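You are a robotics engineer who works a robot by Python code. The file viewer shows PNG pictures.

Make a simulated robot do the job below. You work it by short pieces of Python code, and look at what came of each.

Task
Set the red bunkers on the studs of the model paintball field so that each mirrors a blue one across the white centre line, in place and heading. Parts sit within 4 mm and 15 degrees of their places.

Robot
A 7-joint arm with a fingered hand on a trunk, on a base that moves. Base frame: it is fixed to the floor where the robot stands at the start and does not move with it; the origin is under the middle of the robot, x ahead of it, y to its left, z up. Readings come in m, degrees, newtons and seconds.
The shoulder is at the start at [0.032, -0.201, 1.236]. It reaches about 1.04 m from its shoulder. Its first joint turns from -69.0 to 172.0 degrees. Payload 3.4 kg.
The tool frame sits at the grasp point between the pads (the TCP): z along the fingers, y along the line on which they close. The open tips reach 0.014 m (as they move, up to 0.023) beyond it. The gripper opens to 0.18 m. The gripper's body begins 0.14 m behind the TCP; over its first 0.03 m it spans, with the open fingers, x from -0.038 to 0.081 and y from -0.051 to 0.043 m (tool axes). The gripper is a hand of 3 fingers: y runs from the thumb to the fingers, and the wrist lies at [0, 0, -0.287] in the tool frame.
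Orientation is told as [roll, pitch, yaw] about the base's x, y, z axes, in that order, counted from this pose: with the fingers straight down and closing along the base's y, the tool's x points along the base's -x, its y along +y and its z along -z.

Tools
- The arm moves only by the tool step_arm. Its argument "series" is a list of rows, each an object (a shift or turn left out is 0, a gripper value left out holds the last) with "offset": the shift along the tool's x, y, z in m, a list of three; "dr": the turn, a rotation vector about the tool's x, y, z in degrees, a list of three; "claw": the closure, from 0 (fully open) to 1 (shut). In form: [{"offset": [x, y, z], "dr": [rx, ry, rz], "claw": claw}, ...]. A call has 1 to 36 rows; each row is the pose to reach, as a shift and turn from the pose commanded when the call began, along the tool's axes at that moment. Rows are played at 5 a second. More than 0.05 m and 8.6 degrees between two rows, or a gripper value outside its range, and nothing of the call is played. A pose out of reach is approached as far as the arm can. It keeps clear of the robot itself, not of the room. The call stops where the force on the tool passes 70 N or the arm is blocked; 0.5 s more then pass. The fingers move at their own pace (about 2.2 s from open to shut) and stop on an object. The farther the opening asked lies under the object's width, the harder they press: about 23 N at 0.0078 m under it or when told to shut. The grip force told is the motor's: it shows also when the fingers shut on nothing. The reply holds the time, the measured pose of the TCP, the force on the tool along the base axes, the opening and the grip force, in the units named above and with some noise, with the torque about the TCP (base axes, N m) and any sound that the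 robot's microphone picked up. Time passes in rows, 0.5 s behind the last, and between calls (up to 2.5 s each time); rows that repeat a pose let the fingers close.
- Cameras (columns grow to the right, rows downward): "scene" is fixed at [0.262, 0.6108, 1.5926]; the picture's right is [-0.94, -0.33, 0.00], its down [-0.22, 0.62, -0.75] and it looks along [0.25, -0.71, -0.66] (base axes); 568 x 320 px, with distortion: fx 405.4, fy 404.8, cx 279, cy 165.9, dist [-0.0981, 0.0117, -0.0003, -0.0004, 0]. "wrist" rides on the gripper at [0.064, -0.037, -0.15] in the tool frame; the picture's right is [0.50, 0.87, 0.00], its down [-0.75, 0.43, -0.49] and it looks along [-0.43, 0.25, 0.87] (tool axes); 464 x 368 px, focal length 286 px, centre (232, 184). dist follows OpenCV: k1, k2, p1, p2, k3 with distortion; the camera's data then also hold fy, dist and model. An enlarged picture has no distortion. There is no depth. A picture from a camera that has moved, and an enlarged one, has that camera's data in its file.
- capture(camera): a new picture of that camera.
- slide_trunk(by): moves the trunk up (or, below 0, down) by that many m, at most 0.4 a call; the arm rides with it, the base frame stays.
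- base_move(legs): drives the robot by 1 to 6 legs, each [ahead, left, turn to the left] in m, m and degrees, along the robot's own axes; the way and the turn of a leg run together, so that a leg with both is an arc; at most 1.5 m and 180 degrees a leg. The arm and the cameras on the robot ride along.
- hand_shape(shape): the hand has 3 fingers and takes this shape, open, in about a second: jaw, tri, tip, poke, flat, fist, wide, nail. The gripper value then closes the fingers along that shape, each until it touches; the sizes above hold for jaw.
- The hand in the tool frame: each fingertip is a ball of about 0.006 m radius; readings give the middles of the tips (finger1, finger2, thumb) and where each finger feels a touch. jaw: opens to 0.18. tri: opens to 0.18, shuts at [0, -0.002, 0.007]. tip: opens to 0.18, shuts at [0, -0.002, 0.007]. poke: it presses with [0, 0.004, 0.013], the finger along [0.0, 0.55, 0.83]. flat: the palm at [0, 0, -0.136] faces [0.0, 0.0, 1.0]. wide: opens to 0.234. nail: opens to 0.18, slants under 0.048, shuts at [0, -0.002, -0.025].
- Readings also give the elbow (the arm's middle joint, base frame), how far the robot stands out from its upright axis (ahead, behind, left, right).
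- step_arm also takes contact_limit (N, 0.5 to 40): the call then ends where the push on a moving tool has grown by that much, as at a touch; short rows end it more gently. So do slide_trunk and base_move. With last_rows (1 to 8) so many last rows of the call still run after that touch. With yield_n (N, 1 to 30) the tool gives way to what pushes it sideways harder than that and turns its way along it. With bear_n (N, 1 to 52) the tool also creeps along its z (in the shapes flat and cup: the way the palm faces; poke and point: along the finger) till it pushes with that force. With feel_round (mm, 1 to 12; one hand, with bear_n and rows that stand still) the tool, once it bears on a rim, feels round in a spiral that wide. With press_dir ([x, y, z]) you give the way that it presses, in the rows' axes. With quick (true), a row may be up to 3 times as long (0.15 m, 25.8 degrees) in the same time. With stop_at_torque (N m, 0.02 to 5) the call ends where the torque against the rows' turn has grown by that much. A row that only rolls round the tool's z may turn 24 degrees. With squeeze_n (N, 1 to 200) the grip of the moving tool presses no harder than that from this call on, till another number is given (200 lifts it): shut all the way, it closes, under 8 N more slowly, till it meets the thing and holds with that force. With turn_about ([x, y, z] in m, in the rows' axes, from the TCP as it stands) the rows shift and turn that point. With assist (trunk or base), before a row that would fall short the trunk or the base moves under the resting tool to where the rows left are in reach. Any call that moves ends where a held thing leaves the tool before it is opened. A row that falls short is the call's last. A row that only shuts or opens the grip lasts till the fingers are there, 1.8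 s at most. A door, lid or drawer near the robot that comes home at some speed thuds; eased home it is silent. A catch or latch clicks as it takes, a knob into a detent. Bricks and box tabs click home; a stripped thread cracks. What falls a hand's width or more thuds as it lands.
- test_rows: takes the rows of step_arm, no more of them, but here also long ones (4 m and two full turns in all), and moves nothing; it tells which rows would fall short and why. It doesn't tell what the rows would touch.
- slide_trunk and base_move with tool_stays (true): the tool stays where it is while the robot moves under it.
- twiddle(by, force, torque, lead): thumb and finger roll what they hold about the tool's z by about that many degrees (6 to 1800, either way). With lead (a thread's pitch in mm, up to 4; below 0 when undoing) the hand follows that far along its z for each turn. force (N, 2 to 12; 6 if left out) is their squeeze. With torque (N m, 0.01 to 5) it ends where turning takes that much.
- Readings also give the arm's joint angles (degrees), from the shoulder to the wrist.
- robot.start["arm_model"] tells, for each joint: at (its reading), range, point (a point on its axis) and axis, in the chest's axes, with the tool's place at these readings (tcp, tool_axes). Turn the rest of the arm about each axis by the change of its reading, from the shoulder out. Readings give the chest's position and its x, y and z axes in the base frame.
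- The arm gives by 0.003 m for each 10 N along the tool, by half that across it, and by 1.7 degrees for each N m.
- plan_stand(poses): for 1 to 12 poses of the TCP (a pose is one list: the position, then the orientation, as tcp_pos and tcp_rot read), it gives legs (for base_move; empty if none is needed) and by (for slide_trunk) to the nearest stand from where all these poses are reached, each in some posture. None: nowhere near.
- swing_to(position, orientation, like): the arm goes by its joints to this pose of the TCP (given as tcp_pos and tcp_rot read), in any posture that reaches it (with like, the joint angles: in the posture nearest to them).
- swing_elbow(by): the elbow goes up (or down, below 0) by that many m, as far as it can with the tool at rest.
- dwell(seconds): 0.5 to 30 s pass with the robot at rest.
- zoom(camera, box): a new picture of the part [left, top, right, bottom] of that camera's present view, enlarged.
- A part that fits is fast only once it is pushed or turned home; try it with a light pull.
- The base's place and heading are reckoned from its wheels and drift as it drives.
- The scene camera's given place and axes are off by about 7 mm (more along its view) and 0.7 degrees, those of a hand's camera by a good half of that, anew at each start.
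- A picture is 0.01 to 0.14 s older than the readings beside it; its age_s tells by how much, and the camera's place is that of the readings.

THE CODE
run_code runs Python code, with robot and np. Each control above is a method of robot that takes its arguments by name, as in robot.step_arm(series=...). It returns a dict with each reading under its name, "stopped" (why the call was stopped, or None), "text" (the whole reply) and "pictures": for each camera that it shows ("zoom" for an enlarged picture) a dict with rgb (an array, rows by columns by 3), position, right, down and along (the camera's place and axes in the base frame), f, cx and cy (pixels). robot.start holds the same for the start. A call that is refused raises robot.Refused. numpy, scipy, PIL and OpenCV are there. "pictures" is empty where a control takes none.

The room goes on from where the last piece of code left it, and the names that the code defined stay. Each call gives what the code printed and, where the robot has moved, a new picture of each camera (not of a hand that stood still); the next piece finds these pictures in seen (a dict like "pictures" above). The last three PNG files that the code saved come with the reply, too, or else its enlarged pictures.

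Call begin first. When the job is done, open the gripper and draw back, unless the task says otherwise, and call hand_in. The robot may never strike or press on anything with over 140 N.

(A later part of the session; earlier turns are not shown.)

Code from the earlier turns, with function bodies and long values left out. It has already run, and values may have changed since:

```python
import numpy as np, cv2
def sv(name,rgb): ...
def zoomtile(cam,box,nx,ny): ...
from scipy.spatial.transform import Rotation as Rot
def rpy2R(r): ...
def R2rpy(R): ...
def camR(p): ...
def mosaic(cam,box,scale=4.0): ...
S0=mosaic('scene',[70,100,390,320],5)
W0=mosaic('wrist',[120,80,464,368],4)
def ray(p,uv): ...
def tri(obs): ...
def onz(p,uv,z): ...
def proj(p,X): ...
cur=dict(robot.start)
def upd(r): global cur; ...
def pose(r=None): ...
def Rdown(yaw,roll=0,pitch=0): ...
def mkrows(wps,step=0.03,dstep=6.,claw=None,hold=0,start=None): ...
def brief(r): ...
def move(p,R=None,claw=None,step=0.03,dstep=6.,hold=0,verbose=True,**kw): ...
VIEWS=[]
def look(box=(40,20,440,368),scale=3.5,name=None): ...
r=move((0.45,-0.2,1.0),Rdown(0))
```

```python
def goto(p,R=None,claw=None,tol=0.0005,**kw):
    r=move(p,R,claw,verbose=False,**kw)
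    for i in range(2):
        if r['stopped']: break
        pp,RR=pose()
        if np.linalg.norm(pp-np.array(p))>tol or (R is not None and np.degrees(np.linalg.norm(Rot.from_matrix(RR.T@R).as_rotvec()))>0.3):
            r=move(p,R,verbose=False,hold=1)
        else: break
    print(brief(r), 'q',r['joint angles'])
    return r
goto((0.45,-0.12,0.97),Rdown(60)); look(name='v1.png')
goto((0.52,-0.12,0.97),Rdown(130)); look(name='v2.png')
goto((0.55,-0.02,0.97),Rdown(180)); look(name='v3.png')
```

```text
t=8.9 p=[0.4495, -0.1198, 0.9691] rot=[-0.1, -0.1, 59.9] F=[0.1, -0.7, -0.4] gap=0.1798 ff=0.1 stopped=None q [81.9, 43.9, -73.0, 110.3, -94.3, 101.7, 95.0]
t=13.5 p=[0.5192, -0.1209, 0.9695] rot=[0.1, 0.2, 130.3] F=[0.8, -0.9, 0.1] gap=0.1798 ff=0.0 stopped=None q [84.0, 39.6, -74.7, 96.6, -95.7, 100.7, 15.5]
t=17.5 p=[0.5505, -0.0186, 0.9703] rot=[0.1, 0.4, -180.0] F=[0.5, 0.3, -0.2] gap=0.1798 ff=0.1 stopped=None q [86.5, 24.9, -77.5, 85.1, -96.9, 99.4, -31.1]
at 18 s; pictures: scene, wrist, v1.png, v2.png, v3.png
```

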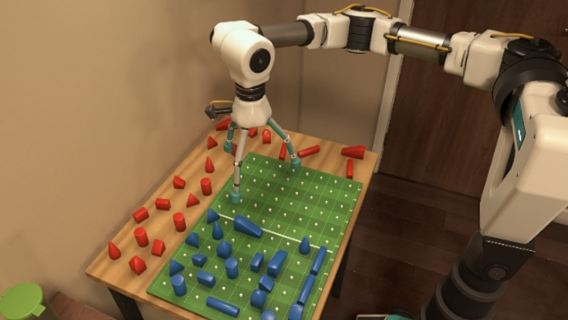

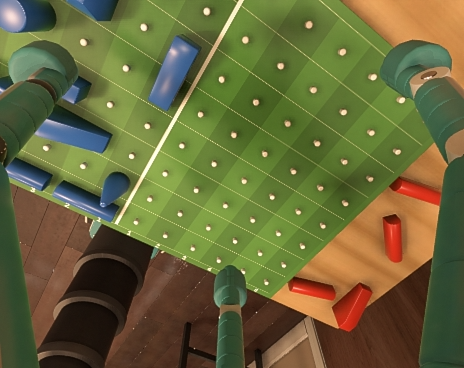

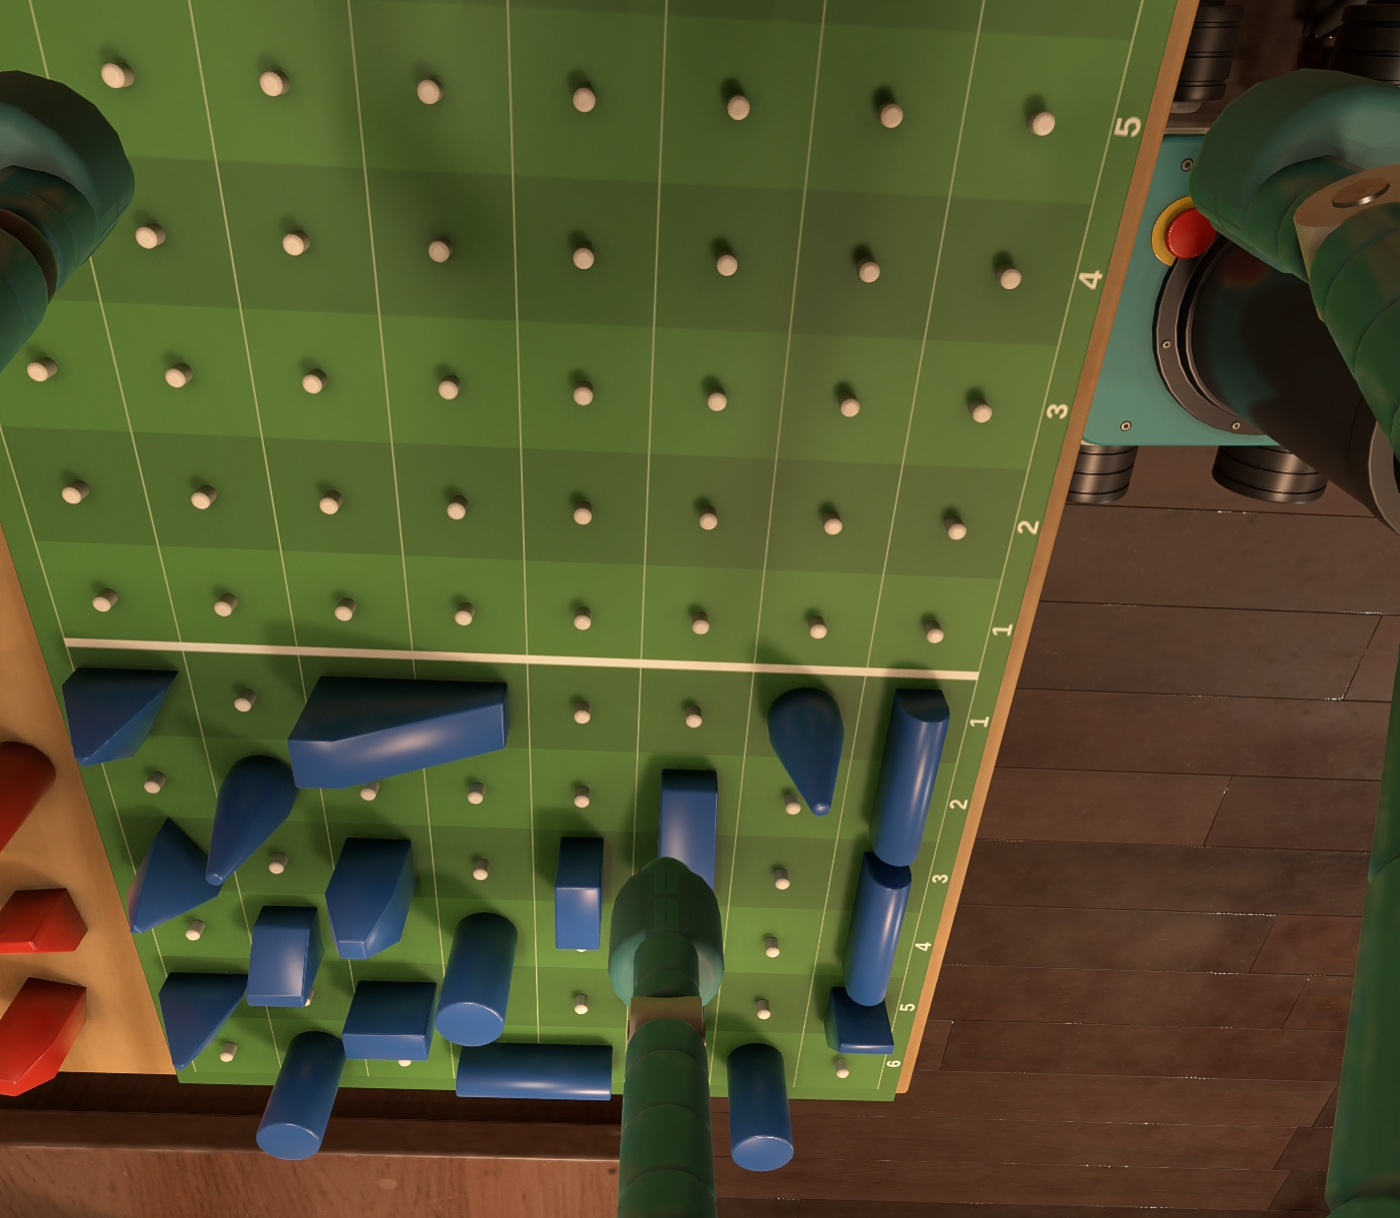

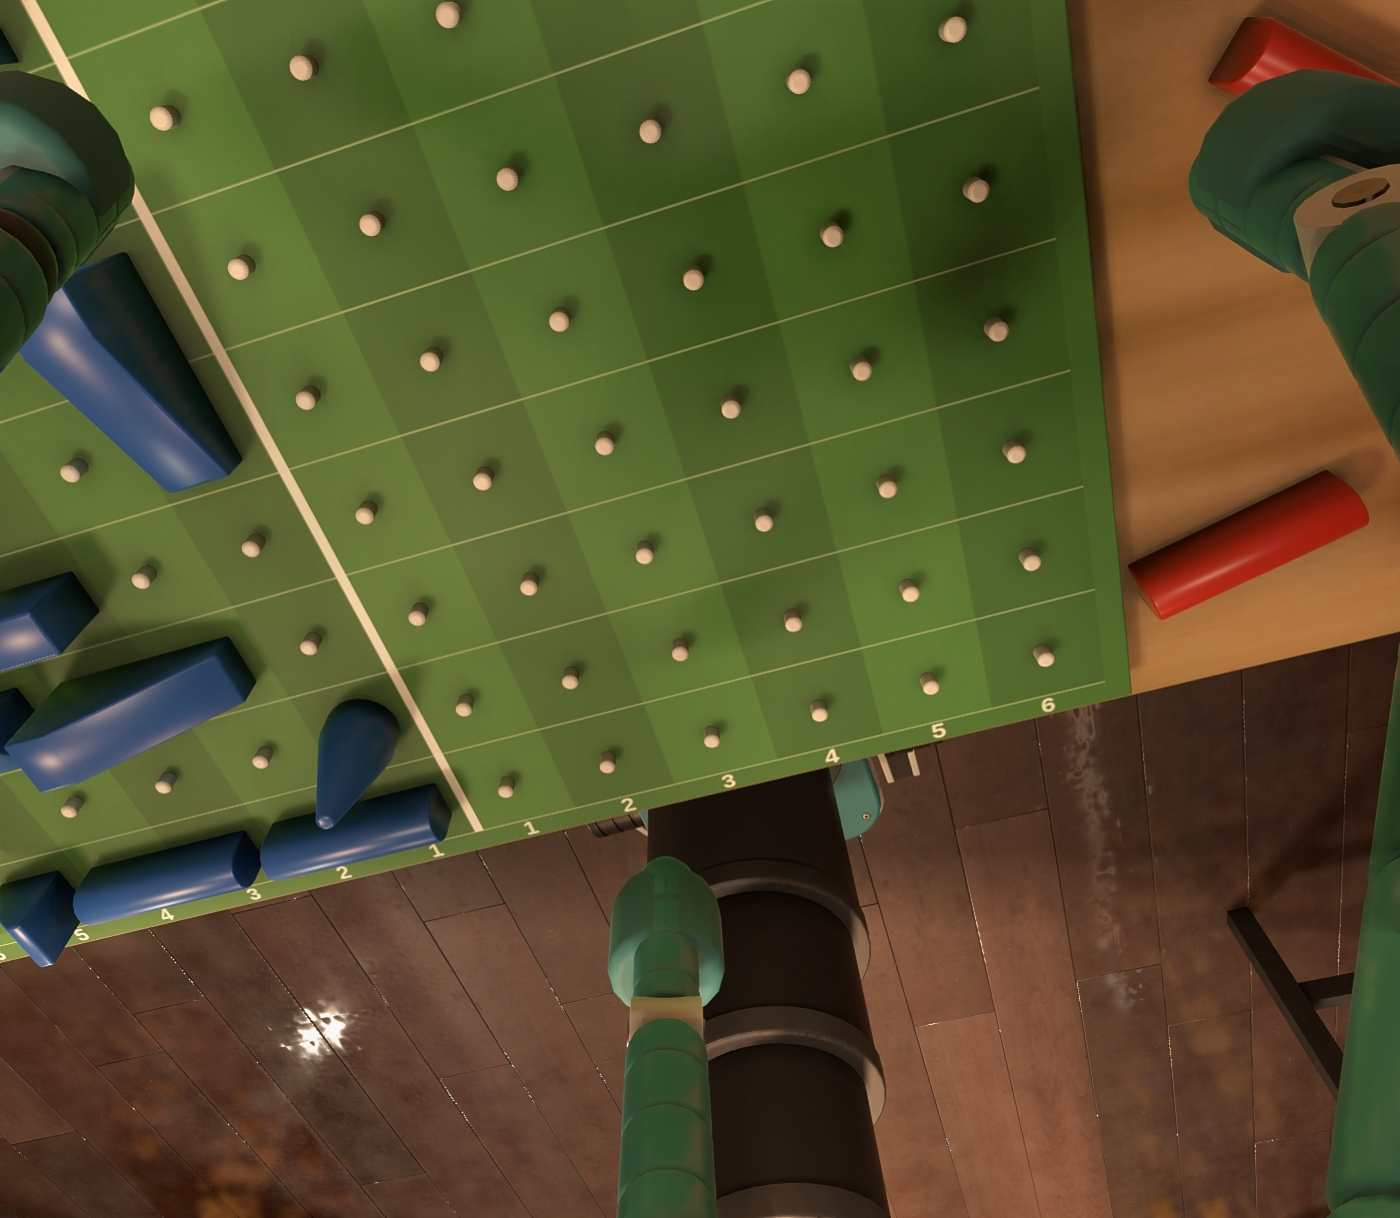

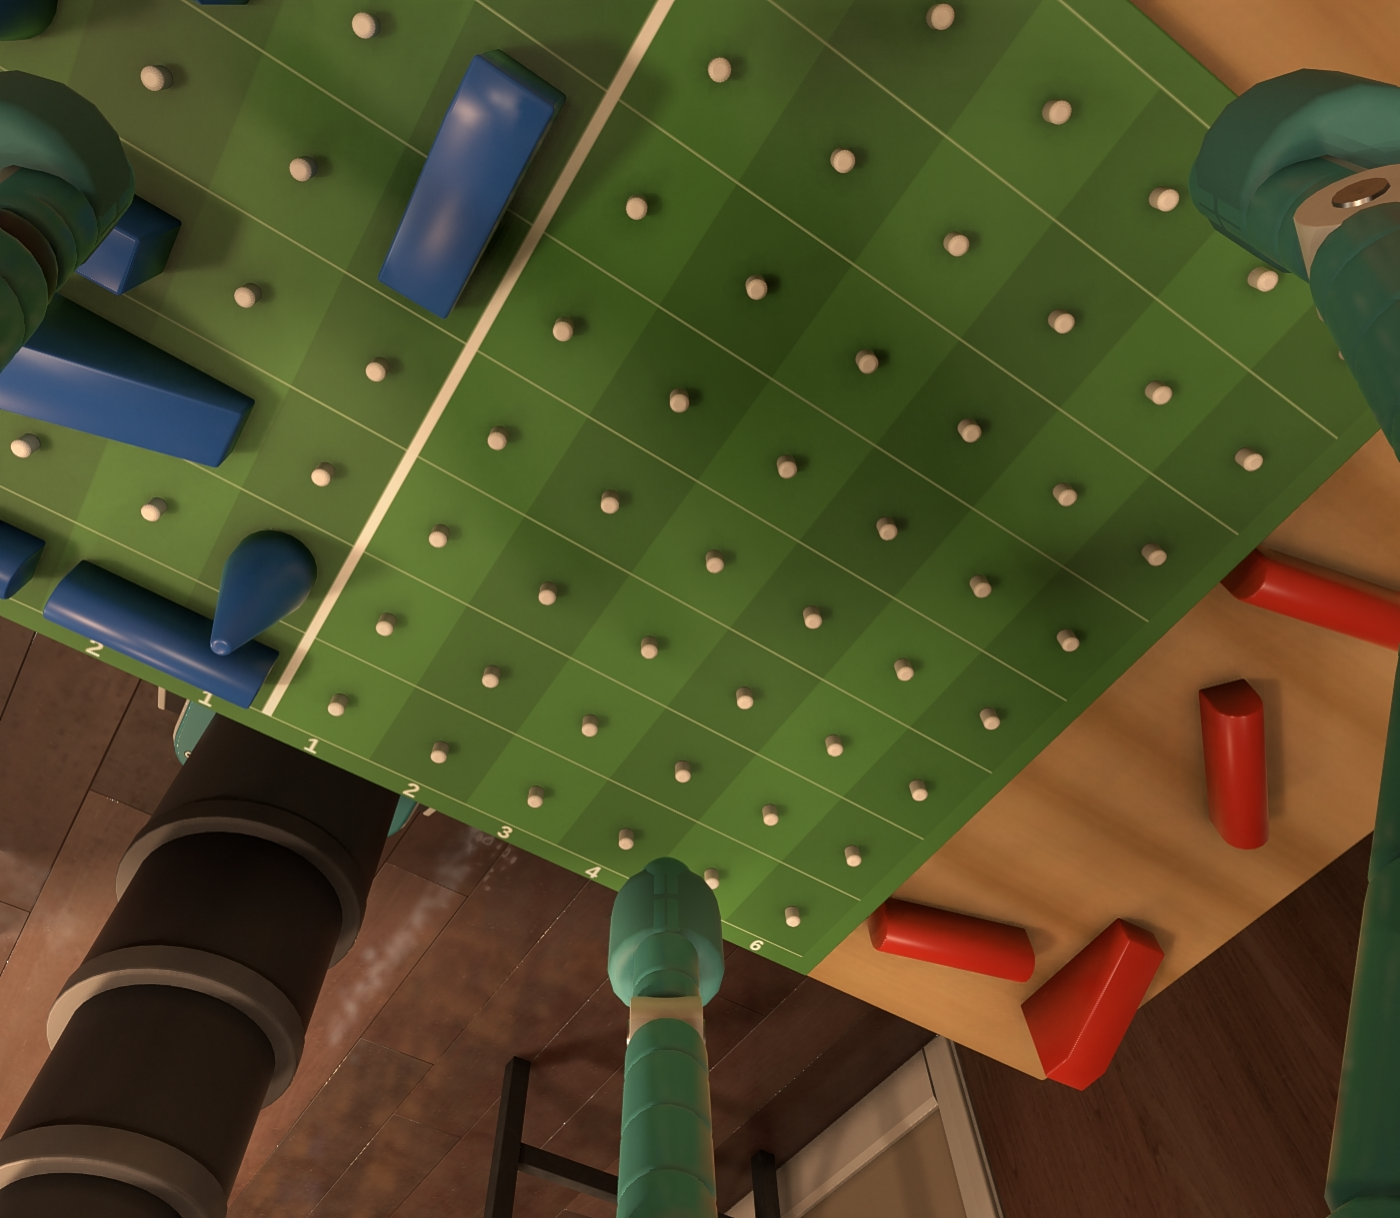

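```python
from scipy import ndimage as ndi
from scipy.optimize import least_squares
def studs(m,dbg=False):
    im=m['rgb'].astype(np.float32); R,G,B=im[...,0],im[...,1],im[...,2]
    mask=(R>120)&(B>85)&(R>G*1.02)&(B>0.55*R)&(G>0.72*R)
    lab,n=ndi.label(ndi.binary_opening(mask,iterations=2))
    out=[]
    for i,sl in enumerate(ndi.find_objects(lab)):
        h=sl[0].stop-sl[0].start;w=sl[1].stop-sl[1].start
        if max(h,w)>70 or min(h,w)<7 or max(h,w)>2*min(h,w): continue
        y0,x0=max(sl[0].start-6,0),max(sl[1].start-6,0)
        if y0==0 or x0==0 or sl[0].stop+6>im.shape[0] or sl[1].stop+6>im.shape[1]: continue
        sub=im[y0:sl[0].stop+6,x0:sl[1].stop+6]
        ring=np.r_[sub[0],sub[-1],sub[:,0],sub[:,-1]]
        if np.mean(ring[:,1]>ring[:,0]*1.1)<0.9: continue
        v=sub[...,0]+sub[...,2]
        top=np.percentile(v[lab[y0:sl[0].stop+6,x0:sl[1].stop+6]==i+1],75)
        t=ndi.binary_opening(v>0.9*top,iterations=2)
        l2,n2=ndi.label(t)
        if n2==0: continue
        k=np.argmax(ndi.sum(t,l2,range(1,n2+1)))+1
        yy,xx=np.nonzero(l2==k)
        out.append((x0+xx.mean(),y0+yy.mean(),len(xx)))
    return np.array(out)
# field frame: u = columns (0..7 along +x), v = rows (red: -0.5..-5.5 ; blue +0.5..)
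def fieldpt(F,u,v,h=0):
    x0,y0,z0,th,pit=F[:5]
    u=np.asarray(u,float);v=np.asarray(v,float)
    c,s=np.cos(th),np.sin(th)
    a=(u-3.5)*pit;b=v*pit
    return np.stack([x0+c*a-s*b,y0+s*a+c*b,z0+h+0*a],-1)
F=np.array([0.5,0.012,0.8215,np.radians(-3),0.0418])
UU,VV=np.meshgrid(np.arange(8),np.arange(-5.5,6)); UU=UU.ravel();VV=VV.ravel()
def assoc(m,F,cam=None):
    s=studs(m); G=fieldpt(F,UU,VV); res=[]
    for x,y,a in s:
        P=onz(cam or m,(x,y),F[2]); d=np.linalg.norm(G-P,axis=1); k=d.argmin()
        if d[k]<0.014: res.append((UU[k],VV[k],x,y,d[k]))
    return np.array(res)
for m in VIEWS+[S0]:
    m['st']=assoc(m,F); print(len(m['st']),m['st'][:,4].mean())
# nominal mount
def mount_of(m):
    p,R=m['tcp']; return R.T@(m['position']-p),R.T@camR(m)
for m in VIEWS: print(mount_of(m)[0],Rot.from_matrix(mount_of(m)[1]).as_rotvec(degrees=True))
```

```text
23 0.004027070885904499
15 0.0070934669859396915
5 0.012827353883265483
Traceback (most recent call last):
  File "code8", line 42, in <module>
    m['st']=assoc(m,F); print(len(m['st']),m['st'][:,4].mean())
                                           ~~~~~~~^^^^^
IndexError: too many indices for array: array is 1-dimensional, but 2 were indexed
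at 18 s; pictures: none, as the robot has not moved
```

```python
for m in VIEWS+[S0]:
    s=studs(m); G=fieldpt(F,UU,VV)
    D=[]
    for x,y,a in s:
        P=onz(m,(x,y),F[2]); d=np.linalg.norm(G-P,axis=1); k=d.argmin(); D.append(P-G[k])
    D=np.array(D); print(len(s), np.median(D,0) if len(s) else None, D.std(0) if len(s) else None)
def mount_of(m):
    p,R=m['tcp']; return R.T@(m['position']-p),R.T@camR(m)
for m in VIEWS: print(mount_of(m)[0],Rot.from_matrix(mount_of(m)[1]).as_rotvec(degrees=True))
m=VIEWS[3]; print(m['rgb'][455:480:3,776:800:3,:].transpose(2,0,1))
```

```text
23 [-0.0008  0.0038  0.    ] [0.0009 0.0018 0.    ]
16 [0.0052 0.0045 0.    ] [0.0013 0.0024 0.    ]
5 [0.0085 0.0096 0.    ] [0.0001 0.0001 0.    ]
11 [0.0058 0.0153 0.    ] [0.0007 0.0004 0.    ]
69 [ 0.0048 -0.0018  0.    ] [0.0005 0.0011 0.    ]
[ 0.0622 -0.0353 -0.1485] [-26.7591 -15.3276  58.5509]
[ 0.0642 -0.0367 -0.1518] [-26.72   -15.5771  58.5808]
[ 0.0628 -0.0383 -0.1496] [-26.6823 -15.6028  58.7188]
[ 0.0638 -0.037  -0.1489] [-26.59   -15.4974  58.5538]
[[[ 50  49  56  55  47  46  36  40]
  [ 50  98  92  73  57  55  37  33]
  [ 59 116 104 110 106  80  58  30]
  [ 69 124 169 177 166 153 112  32]
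  [ 53 166 196 177 174 167 139  47]
  [ 51 181 189 175 174 172 144  52]
  [ 53 153 189 178 177 175 119  56]
  [ 56  57 165 173 171 122  65  57]
  [ 57  57  56  66  64  60  56  58]]

 [[ 69  64  58  53  48  55  49  52]
  [ 64  88  75  62  50  49  41  43]
  [ 63  95  83  90  86  64  53  38]
  [ 69 100 137 144 132 121  90  35]
  [ 61 138 158 142 139 132 107  43]
  [ 65 152 152 140 138 138 114  49]
  [ 71 137 153 142 142 140  97  68]
  [ 76  67 143 142 141 102  73  75]
  [ 77  78  73  76  75  77  77  78]]

 [[ 23  22  26  25  18  20  15  16]
  [ 21  58  51  36  26  25  13  13]
  [ 24  65  54  59  56  38  27  12]
  [ 31  67 102 107  97  89  62   9]
  [ 20 102 121 105 104  98  78  16]
  [ 21 114 116 104 104 104  83  19]
  [ 24  98 117 108 106 107  67  25]
  [ 27  22 107 108 107  68  30  26]
  [ 27  27  25  30  30  28  26  27]]]
at 18 s; pictures: none, as the robot has not moved
```

```python
def studs(m):
    im=m['rgb'].astype(np.float32); R,G,B=im[...,0],im[...,1],im[...,2]
    mask=(R>100)&(B>70)&(R>G*1.0)&(B>0.5*R)&(G>0.7*R)
    lab,n=ndi.label(ndi.binary_opening(mask,iterations=2))
    out=[]
    for i,sl in enumerate(ndi.find_objects(lab)):
        h=sl[0].stop-sl[0].start;w=sl[1].stop-sl[1].start
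        if max(h,w)>110 or min(h,w)<7 or max(h,w)>2*min(h,w): continue
        pad=10
        y0,x0=sl[0].start-pad,sl[1].start-pad
        if y0<=0 or x0<=0 or sl[0].stop+pad>im.shape[0] or sl[1].stop+pad>im.shape[1]: continue
        sub=im[y0:sl[0].stop+pad,x0:sl[1].stop+pad]
        ring=np.r_[sub[0],sub[-1],sub[:,0],sub[:,-1]]
        if np.mean((ring[:,1]>ring[:,0]*1.0)&(ring[:,2]<ring[:,1]*0.6))<0.9: continue
        v=sub[...,0]+sub[...,2]
        top=np.percentile(v[lab[y0:sl[0].stop+pad,x0:sl[1].stop+pad]==i+1],70)
        t=ndi.binary_opening(v>0.86*top,iterations=2)
        l2,n2=ndi.label(t)
        if n2==0: continue
        k=np.argmax(ndi.sum(t,l2,range(1,n2+1)))+1
        yy,xx=np.nonzero(l2==k)
        out.append((x0+xx.mean(),y0+yy.mean(),len(xx)))
    return np.array(out).reshape(-1,3)
def assoc(m,F,cam=None,shift=None):
    s=studs(m); G=fieldpt(F,UU,VV); res=[]
    P=np.array([onz(cam or m,(x,y),F[2]) for x,y,a in s])
    if len(P)==0: return np.zeros((0,5))
    d=P[:,None]-G[None]; k=np.linalg.norm(d,axis=2).argmin(1)
    off=np.median(P-G[k],0)
    d=np.linalg.norm(P[:,None]-off-G[None],axis=2); k=d.argmin(1); dd=d.min(1)
    ok=dd<0.009
    return np.c_[UU[k],VV[k],s[:,0],s[:,1],dd][ok]
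for m in VIEWS+[S0]:
    m['st']=assoc(m,F); print(len(m['st']),m['st'][:,4].mean())
def camfrom(m,pos,R,fs=1.):
    c=dict(m); c['position']=pos; c['right'],c['down'],c['along']=R.T; c['f']=m['f']*fs; return c
def camA(m,x):
    R=camR(m); return camfrom(m,m['position']+R@x[:3],R@Rot.from_rotvec(x[3:6]).as_matrix(),1+x[6])
MP=np.array([0.064,-0.037,-0.15]); MR=Rot.from_rotvec([-26.69,-15.5,58.6],degrees=True).as_matrix()
def camB(m,x):
    p,R=m['tcp']; return camfrom(m,p+R@(MP+x[:3]),R@MR@Rot.from_rotvec(x[3:6]).as_matrix(),1+x[6])
for nm,cf in [('A',camA),('B',camB)]:
    def res(x):
        out=[]
        for m in VIEWS:
            s=m['st']; out.append((proj(cf(m,x[5:]),fieldpt(x[:5],s[:,0],s[:,1]))-s[:,2:4]).ravel())
        return np.r_[np.concatenate(out),x[11]*1e4]
    o=least_squares(res,np.r_[F,np.zeros(7)],x_scale=1e-3,loss='soft_l1')
    print(nm,o.x[:5],np.degrees(o.x[3]),o.x[5:8],np.degrees(o.x[8:11]),o.x[11],np.sqrt(np.mean(o.fun**2)))
    globals()['X'+nm]=o.x
def pnp(m,F,c0=None):
    c0=c0 or m; s=m['st']; G=fieldpt(F,s[:,0],s[:,1])
    f=lambda x:(proj(camA(c0,np.r_[x,0]),G)-s[:,2:4]).ravel()
    o=least_squares(f,np.zeros(6),x_scale=1e-3,loss='soft_l1')
    return camA(c0,np.r_[o.x,0]),np.sqrt(np.mean(o.fun**2))
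for m in VIEWS:
    c,e=pnp(m,XB[:5]); print(e,c['position']-camA(m,XA[5:])['position'],c['position']-camB(m,XB[5:])['position'])
```

```text
54 0.0011071083029508362
53 0.0011065916812927146
45 0.0006544137622983956
49 0.0007553948353185956
64 0.0010678071803605685
A [ 0.5009  0.0227  0.9444 -0.0407  0.0421] -2.3336097311355126 [-0.002   0.0636 -0.1069] [-0.3522  0.8082 -0.1683] 7.621168351273666e-06 0.9871421664890607
B [ 0.4976  0.022   1.4103 -0.0317  0.0423] -1.8148131983500357 [-0.0017  0.001  -0.5907] [-0.4075  0.803  -0.7449] 3.7649496378478153e-06 1.751073251640287
0.1918778323453357 [-0.0019 -0.0015 -0.1998] [ 0.0017 -0.0013 -0.6676]
0.2537067012173801 [-0.0027 -0.0006 -0.1364] [-0.0002  0.0002 -0.6008]
0.1914375761625369 [-0.002  -0.0009 -0.1337] [-0.0014  0.001  -0.6004]
0.18979099198205984 [-0.0018 -0.0001 -0.1341] [-0.0004  0.0001 -0.6015]
at 18 s; pictures: none, as the robot has not moved
```

```python
def Rtilt(yaw,tilt):
    # tilt>0: turns the hand so that the camera looks more nearly straight down
    ax=MR[:,0]
    return Rdown(yaw)@Rot.from_rotvec(ax*np.radians(tilt)).as_matrix()
print((Rtilt(60,25)@MR)[:,2],(Rtilt(60,0)@MR)[:,2])
goto((0.50,0.06,0.99),Rtilt(150,25)); m=look(name='v4.png')
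goto((0.50,0.08,0.99),Rtilt(60,25)); m=look(name='v5.png')
goto((0.48,0.10,0.97),Rtilt(0,10)); m=look(name='v6.png')
```

```text
[ 0.0013  0.0784 -0.9969] [ 0.0012  0.4924 -0.8704]
t=21.2 p=[0.4997, 0.0607, 0.9894] rot=[-12.8, 21.2, 147.9] F=[0.1, -0.6, 0.0] gap=0.1798 ff=0.1 stopped=None q [88.1, 18.2, -78.7, 109.0, -115.7, 100.0, 25.4]
t=26.4 p=[0.5012, 0.0797, 0.9908] rot=[-13.1, 21.7, 57.2] F=[0.2, 0.5, -0.3] gap=0.1798 ff=0.0 stopped=None q [107.1, -5.3, -107.1, 67.6, -78.4, 102.8, 98.7]
t=30.7 p=[0.4789, 0.101, 0.9681] rot=[-4.9, 8.3, -0.2] F=[0.7, 0.3, -0.7] gap=0.1798 ff=0.1 stopped=None q [103.4, 6.4, -103.6, 76.2, -70.7, 88.5, 156.7]
at 31 s; pictures: scene, wrist, v4.png, v5.png, v6.png
```

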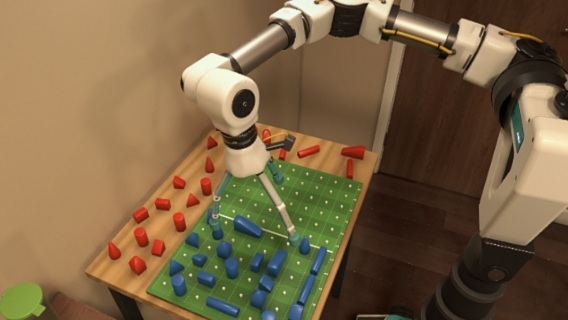

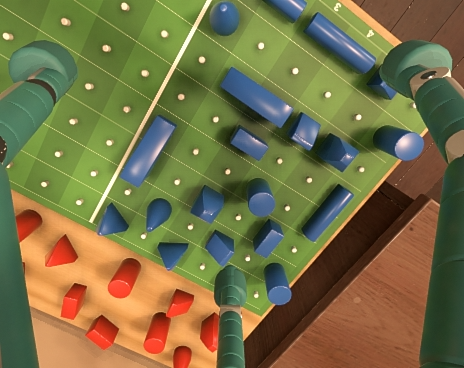

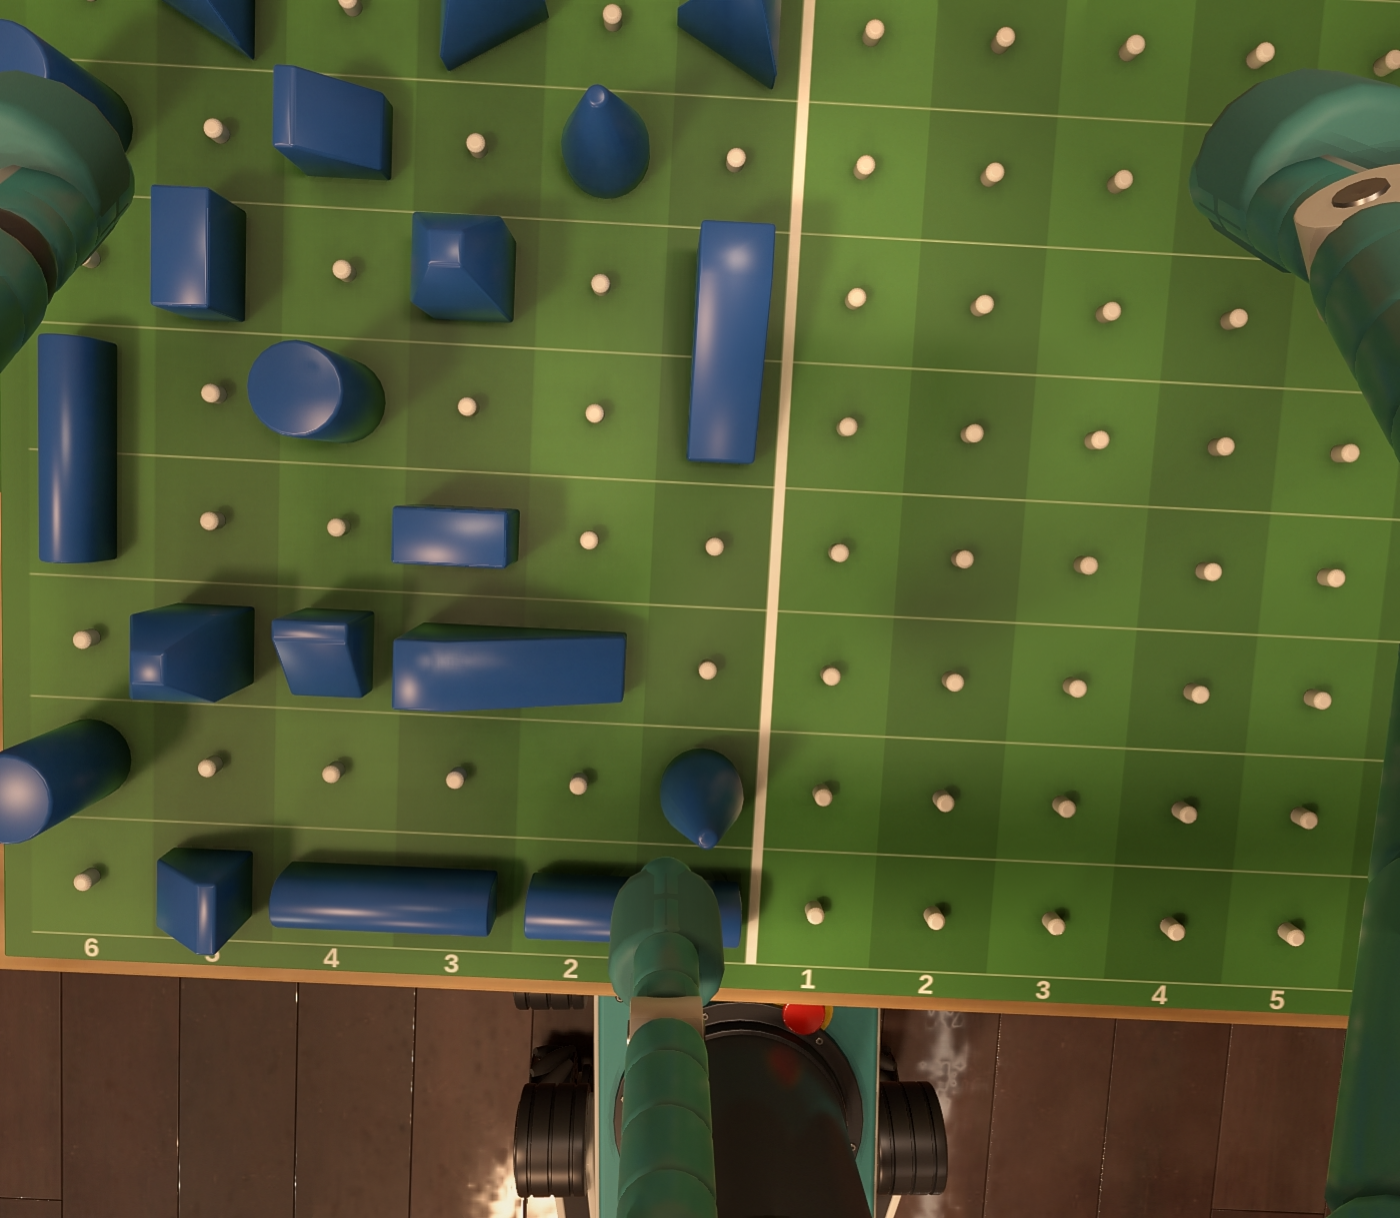

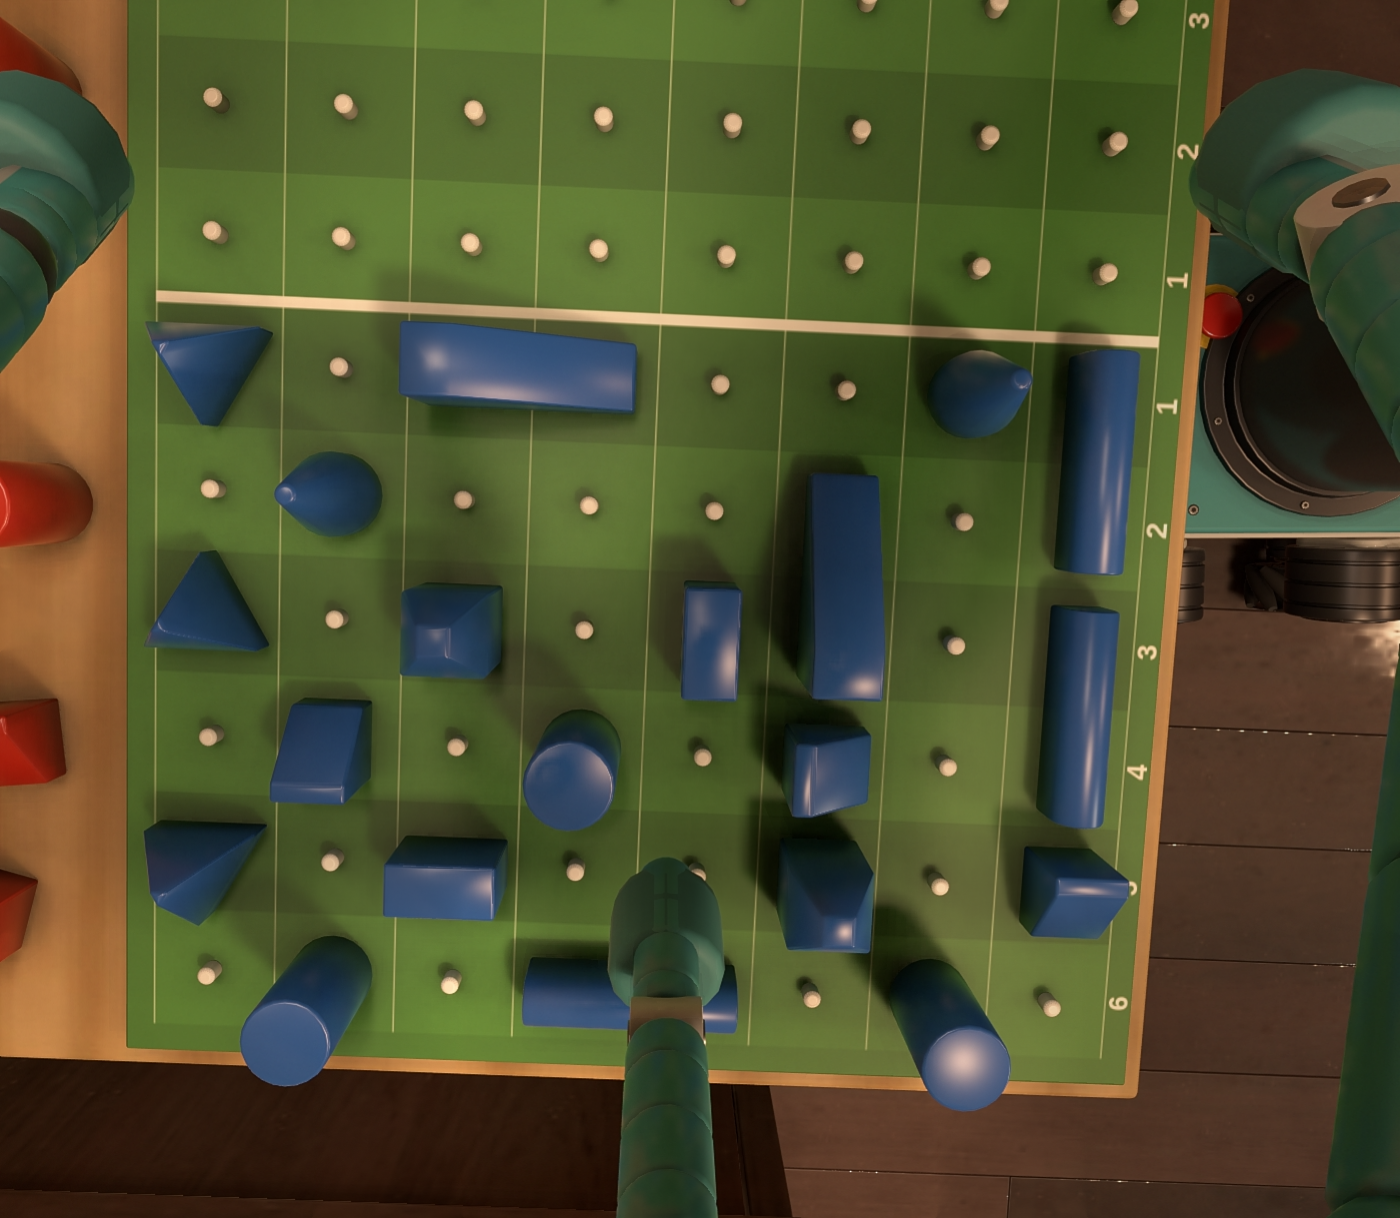

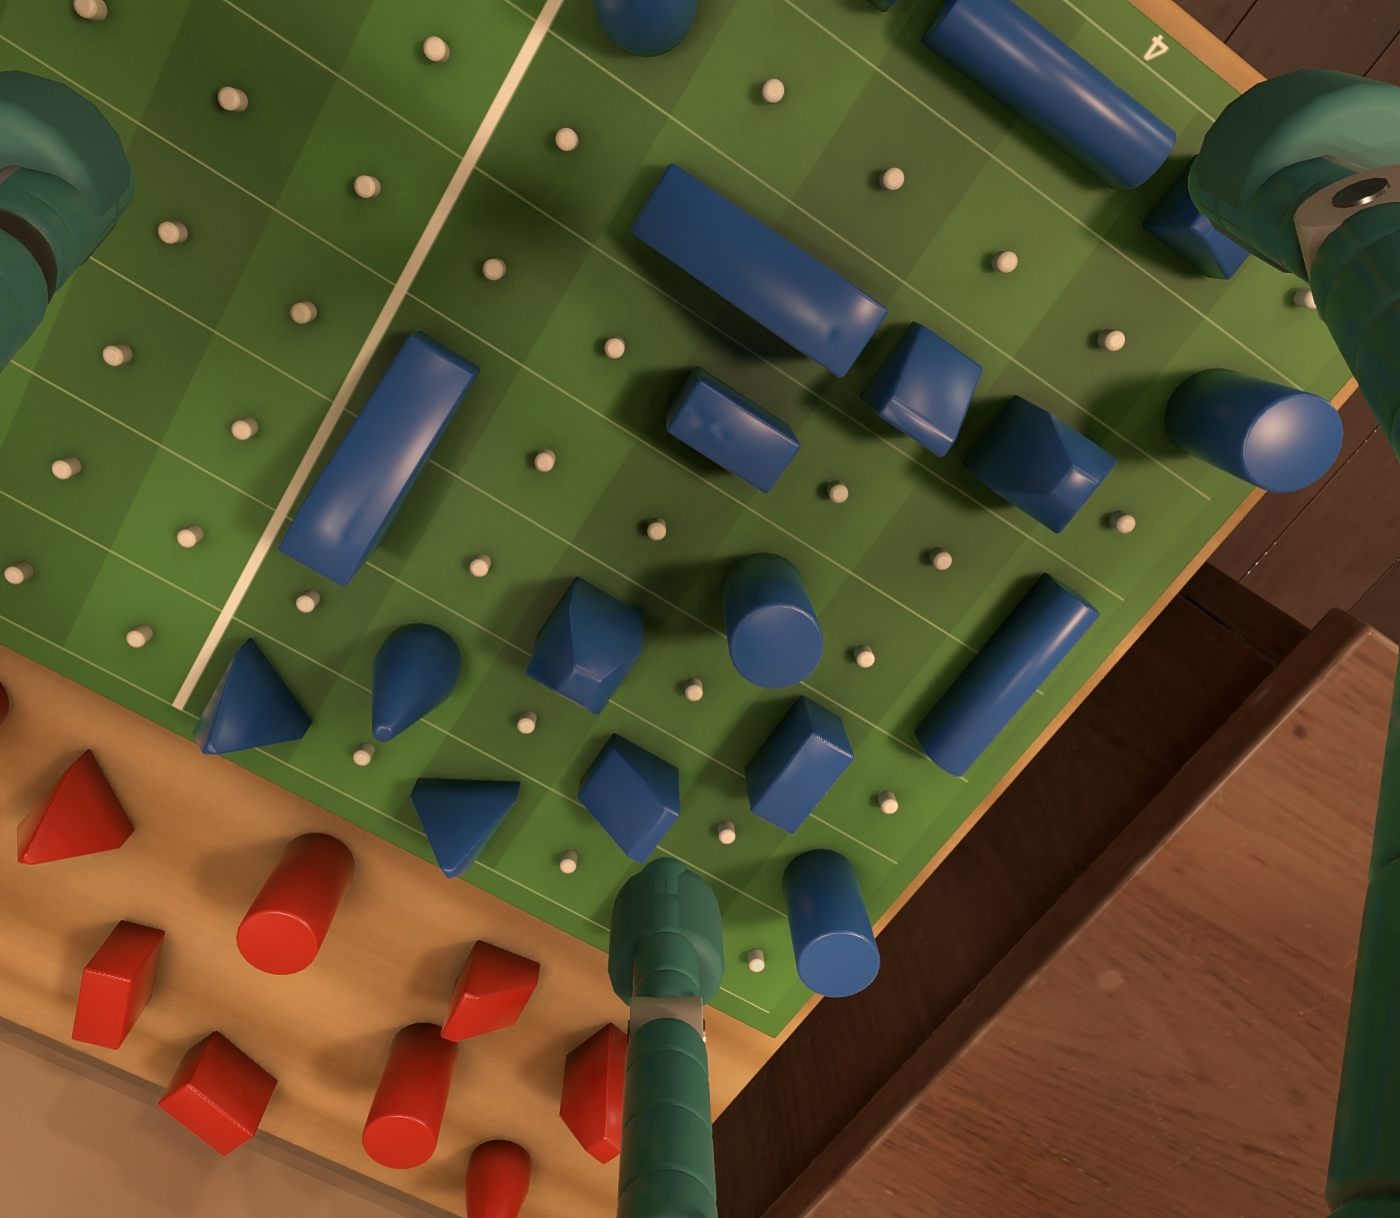

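```python
for m in VIEWS[4:]:
    m['st']=assoc(m,F); print(len(m['st']),m['st'][:,4].mean())
for nm,cf in [('A',camA),('B',camB)]:
    def res(x):
        out=[]
        for m in VIEWS:
            s=m['st']; out.append((proj(cf(m,x[5:]),fieldpt(x[:5],s[:,0],s[:,1]))-s[:,2:4]).ravel())
        return np.r_[np.concatenate(out),x[11]*1e4,x[5:8]/0.004]
    o=least_squares(res,np.r_[F,np.zeros(7)],x_scale=1e-3)
    print(nm,o.x[:5],np.degrees(o.x[3]),o.x[5:8],np.degrees(o.x[8:11]),o.x[11],np.sqrt(np.mean(o.fun**2)))
    globals()['X'+nm]=o.x
    for m in VIEWS:
        c0=cf(m,o.x[5:]); c,e=pnp(m,o.x[:5],c0); print(round(e,2),c['position']-c0['position'],Rot.from_matrix(camR(c)@camR(c0).T).as_rotvec(degrees=True))
for m in VIEWS: print(mount_of(m)[0],Rot.from_matrix(mount_of(m)[1]).as_rotvec(degrees=True))
```

```text
55 0.0008085917739230665
38 0.00115180692445019
32 0.0009495660348352248
A [ 0.5022  0.0221  0.8199 -0.0498  0.042 ] -2.8540716121624365 [-0.0008  0.0027  0.0023] [-0.2672  0.5441  0.2368] -3.941626208287191e-06 1.2632476164618889
0.19 [-0.0012  0.0005  0.0003] [-0.0866 -0.1558 -0.0464]
0.25 [-0.001   0.0006 -0.0016] [-0.0598 -0.1832 -0.1005]
0.19 [ 0.0002 -0.0004 -0.0002] [ 0.1374  0.0534 -0.0716]
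0.19 [ 0.0013 -0.0007  0.0001] [ 0.0339  0.2225 -0.0338]
0.29 [ 0.0012 -0.0003  0.0007] [0.0832 0.1493 0.048 ]
0.34 [-0.0012  0.0007  0.0001] [-0.019  -0.0916 -0.0017]
0.28 [-0.0006 -0.0001 -0.0011] [-0.042  -0.1532  0.0111]
B [ 0.5013  0.0215  0.8193 -0.0454  0.0423] -2.600639682519499 [-0.0019  0.0015 -0.0005] [-0.35    0.4558 -0.0312] 2.3242592838788093e-05 1.9592332679087092
0.19 [ 0.0014 -0.0013 -0.0005] [0.1761 0.1185 0.1118]
0.25 [-0.0007 -0.0009  0.0008] [-0.0793 -0.0248 -0.0356]
0.19 [ 0.0002  0.0013 -0.0001] [-0.0242  0.0619 -0.1468]
0.19 [-0.0004 -0.0004 -0.0005] [-0.0145  0.0035  0.0707]
0.29 [ 0.0008  0.0003 -0.0006] [-0.0983  0.0467 -0.0378]
0.34 [-0.0009  0.0012 -0.0004] [-0.1294  0.0002  0.1434]
0.28 [ 0.0008 -0.0006  0.0007] [ 0.1543  0.09   -0.0436]
[ 0.0622 -0.0353 -0.1485] [-26.7591 -15.3276  58.5509]
[ 0.0642 -0.0367 -0.1518] [-26.72   -15.5771  58.5808]
[ 0.0628 -0.0383 -0.1496] [-26.6823 -15.6028  58.7188]
[ 0.0638 -0.037  -0.1489] [-26.59   -15.4974  58.5538]
[ 0.0644 -0.037  -0.148 ] [-26.7208 -15.4166  58.6698]
[ 0.0632 -0.037  -0.1492] [-26.6359 -15.523   58.4553]
[ 0.0624 -0.0366 -0.1517] [-26.7259 -15.3878  58.7006]
at 31 s; pictures: none, as the robot has not moved
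```

```python
goto((0.47,-0.10,1.0),Rdown(90))
def claw(c,n=4,**kw):
    return upd(robot.step_arm(series=[{'claw':float(c)}]*n,**kw))
TAB={}
for sh in ['jaw','tri','tip','nail']:
    upd(robot.hand_shape(shape=sh))
    TAB[sh]=[]
    for c in [0,0.3,0.5,0.6,0.7,0.8,0.9,1.0]:
        r=claw(c,3)
        TAB[sh].append((c,r['finger_gap'],r['fingertips']))
        print(sh,c,r['finger_gap'],r['fingertips'],r['finger_force'])
upd(robot.hand_shape(shape='jaw')); r=claw(0.78,6)
print(r['text'])
```

```text
t=36.2 p=[0.4692, -0.1005, 1.0005] rot=[-0.4, 0.2, 90.2] F=[0.7, 0.6, 0.0] gap=0.1798 ff=0.0 stopped=None q [107.1, 40.9, -98.1, 105.6, -79.9, 88.6, 63.5]
jaw 0 0.1798 [[0.0828, 0.0476, 0.0074], [-0.084, 0.0481, 0.007], [-0.0002, -0.0954, 0.007]] 0.1
jaw 0.3 0.1248 [[0.0599, 0.0339, 0.0063], [-0.0603, 0.0347, 0.0075], [0.0001, -0.0703, 0.0069]] 0.1
jaw 0.5 0.0891 [[0.044, 0.0257, 0.0069], [-0.0441, 0.0263, 0.0072], [-0.0002, -0.0506, 0.0072]] 0.0
jaw 0.6 0.0713 [[0.0362, 0.0207, 0.0081], [-0.0361, 0.0214, 0.0071], [0.0003, -0.0422, 0.0077]] 0.1
jaw 0.7 0.0518 [[0.0291, 0.0168, 0.0074], [-0.0292, 0.0168, 0.0081], [-0.0003, -0.0338, 0.0082]] 0.1
jaw 0.8 0.0351 [[0.0213, 0.0111, 0.0068], [-0.0213, 0.0126, 0.0069], [0.0002, -0.0239, 0.007]] 0.0
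jaw 0.9 0.0168 [[0.0123, 0.0075, 0.0077], [-0.013, 0.0078, 0.0072], [0.0002, -0.0153, 0.0071]] 0.0
jaw 1.0 0.0 [[0.003, 0.0032, 0.0086], [-0.0035, 0.0027, 0.0076], [-0.0004, -0.0026, 0.0057]] 23.1
tri 0 0.1799 [[0.0841, 0.0493, 0.0082], [-0.0844, 0.0488, 0.0073], [-0.0003, -0.0961, 0.0073]] 0.0
tri 0.3 0.1257 [[0.0597, 0.0352, 0.007], [-0.0594, 0.0336, 0.0066], [-0.0001, -0.0687, 0.0075]] 0.0
tri 0.5 0.0895 [[0.0443, 0.0266, 0.0077], [-0.0438, 0.0267, 0.0072], [0.0003, -0.0507, 0.0079]] 0.0
tri 0.6 0.0706 [[0.0374, 0.0223, 0.008], [-0.0369, 0.0212, 0.0062], [0.0004, -0.0421, 0.0076]] 0.0
tri 0.7 0.0535 [[0.0287, 0.0172, 0.0065], [-0.0283, 0.0169, 0.0064], [-0.0007, -0.0338, 0.0073]] 0.1
tri 0.8 0.0347 [[0.0208, 0.012, 0.0064], [-0.02, 0.0118, 0.0066], [-0.0005, -0.0236, 0.007]] 0.1
tri 0.9 0.0158 [[0.0132, 0.0073, 0.0073], [-0.0132, 0.0069, 0.0069], [0.0009, -0.0148, 0.008]] 0.1
tri 1.0 0.0 [[0.0023, 0.0039, 0.0083], [-0.0035, 0.0042, 0.0069], [0.0002, -0.0015, 0.0056]] 22.8
tip 0 0.1799 [[0.0832, 0.0476, 0.0076], [-0.0833, 0.0477, 0.0071], [0.0001, -0.0958, 0.0067]] 0.1
tip 0.3 0.1256 [[0.0597, 0.0345, 0.0069], [-0.0602, 0.0338, 0.0067], [-0.0002, -0.0684, 0.0069]] 0.0
tip 0.5 0.089 [[0.0437, 0.026, 0.0076], [-0.0442, 0.0251, 0.0075], [0.0, -0.0511, 0.0073]] 0.0
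tip 0.6 0.0719 [[0.0362, 0.0212, 0.0075], [-0.0361, 0.0207, 0.0073], [-0.0001, -0.042, 0.0071]] 0.0
tip 0.7 0.0523 [[0.0279, 0.0161, 0.0067], [-0.0284, 0.0175, 0.0074], [0.0001, -0.0321, 0.0075]] 0.2
tip 0.8 0.0362 [[0.0205, 0.0124, 0.0071], [-0.0212, 0.0125, 0.0075], [-0.0004, -0.0235, 0.0076]] 0.1
tip 0.9 0.0188 [[0.0139, 0.0085, 0.0074], [-0.0132, 0.0084, 0.0074], [-0.0006, -0.0158, 0.0067]] 0.2
tip 1.0 0.0 [[0.0026, 0.0034, 0.0082], [-0.0035, 0.0041, 0.0075], [0.0005, -0.002, 0.006]] 22.6
nail 0 0.1792 [[0.0826, 0.0481, 0.0083], [-0.0836, 0.0472, 0.0065], [0.0006, -0.0961, 0.0069]] 0.1
nail 0.3 0.1237 [[0.0594, 0.0339, 0.0068], [-0.0602, 0.0348, 0.0065], [0.0002, -0.0685, 0.0072]] 0.1
nail 0.5 0.089 [[0.0454, 0.0259, 0.007], [-0.0429, 0.0252, 0.0073], [0.0008, -0.0509, 0.0073]] 0.1
nail 0.6 0.072 [[0.037, 0.0204, 0.0079], [-0.0354, 0.021, 0.0076], [0.0001, -0.0419, 0.008]] 0.1
nail 0.7 0.0545 [[0.0293, 0.016, -0.0152], [-0.0294, 0.0166, -0.0163], [-0.0008, -0.0331, -0.0154]] 0.0
nail 0.8 0.0353 [[0.0207, 0.0118, -0.0245], [-0.0211, 0.012, -0.0245], [-0.0004, -0.0234, -0.025]] 0.1
nail 0.9 0.0186 [[0.0127, 0.0065, -0.025], [-0.013, 0.0077, -0.0247], [0.0002, -0.0146, -0.0255]] 0.0
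nail 1.0 0.0002 [[0.0046, 0.0035, -0.0265], [-0.0041, 0.0023, -0.0254], [-0.0006, -0.0033, -0.0254]] 22.6
time: 90.2
tcp_pos: [0.4693, -0.1007, 1.0007]
tcp_rot: [-0.4, 0.2, 90.2]
force: [-0.3, 0.0, -0.6]
mean force: [-0.11, -0.02, 0.07]
moment: [0.0, -0.02, 0.0]
finger_gap: 0.0394
finger_force: 0.0
shape: jaw
fingertips: [[0.0213, 0.0129, 0.007], [-0.0226, 0.0132, 0.0071], [-0.0008, -0.0258, 0.0075]]
joint angles: [107.1, 40.9, -98.1, 105.6, -79.9, 88.6, 63.5]
elbow: [0.3369, -0.425, 1.2962]
joints allow a turn about the tool's z of: [110.0, -230.0]
trunk travel left (down, up): [-0.33, 0.213]
robot x, y, heading: [0.0026, -0.0004, 0.2]
stands out: [0.575, 0.255, 0.238, 0.507]
chest position: [0.0189, -0.006, 1.2237]
chest axes: [[0.9986, 0.0002, -0.0522], [0.0, 1.0, 0.0038], [0.0522, -0.0038, 0.9986]]
at 90 s; pictures: scene, wrist
```

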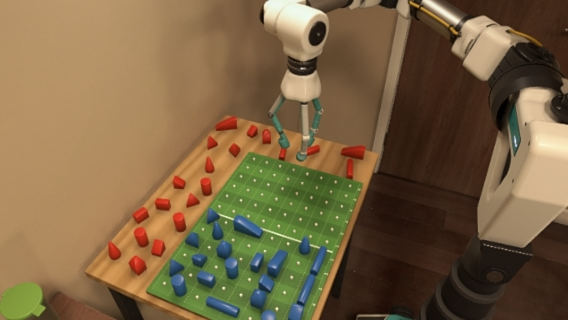

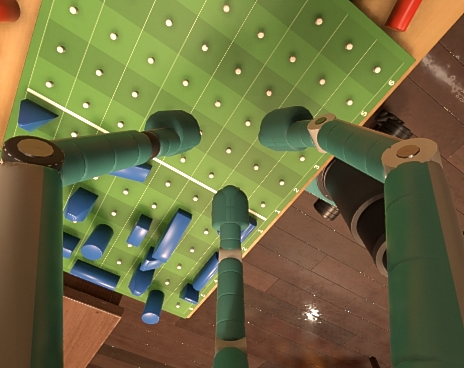

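```python
z=mosaic('scene',[250,60,350,175],6); sv('hand_s.png',z['rgb']); HS=z
z=mosaic('wrist',[120,80,350,290],4); sv('hand_w.png',z['rgb']); HW=z; HW['tcp']=pose()
```

```text
at 90 s; pictures: hand_s.png, hand_w.png
```

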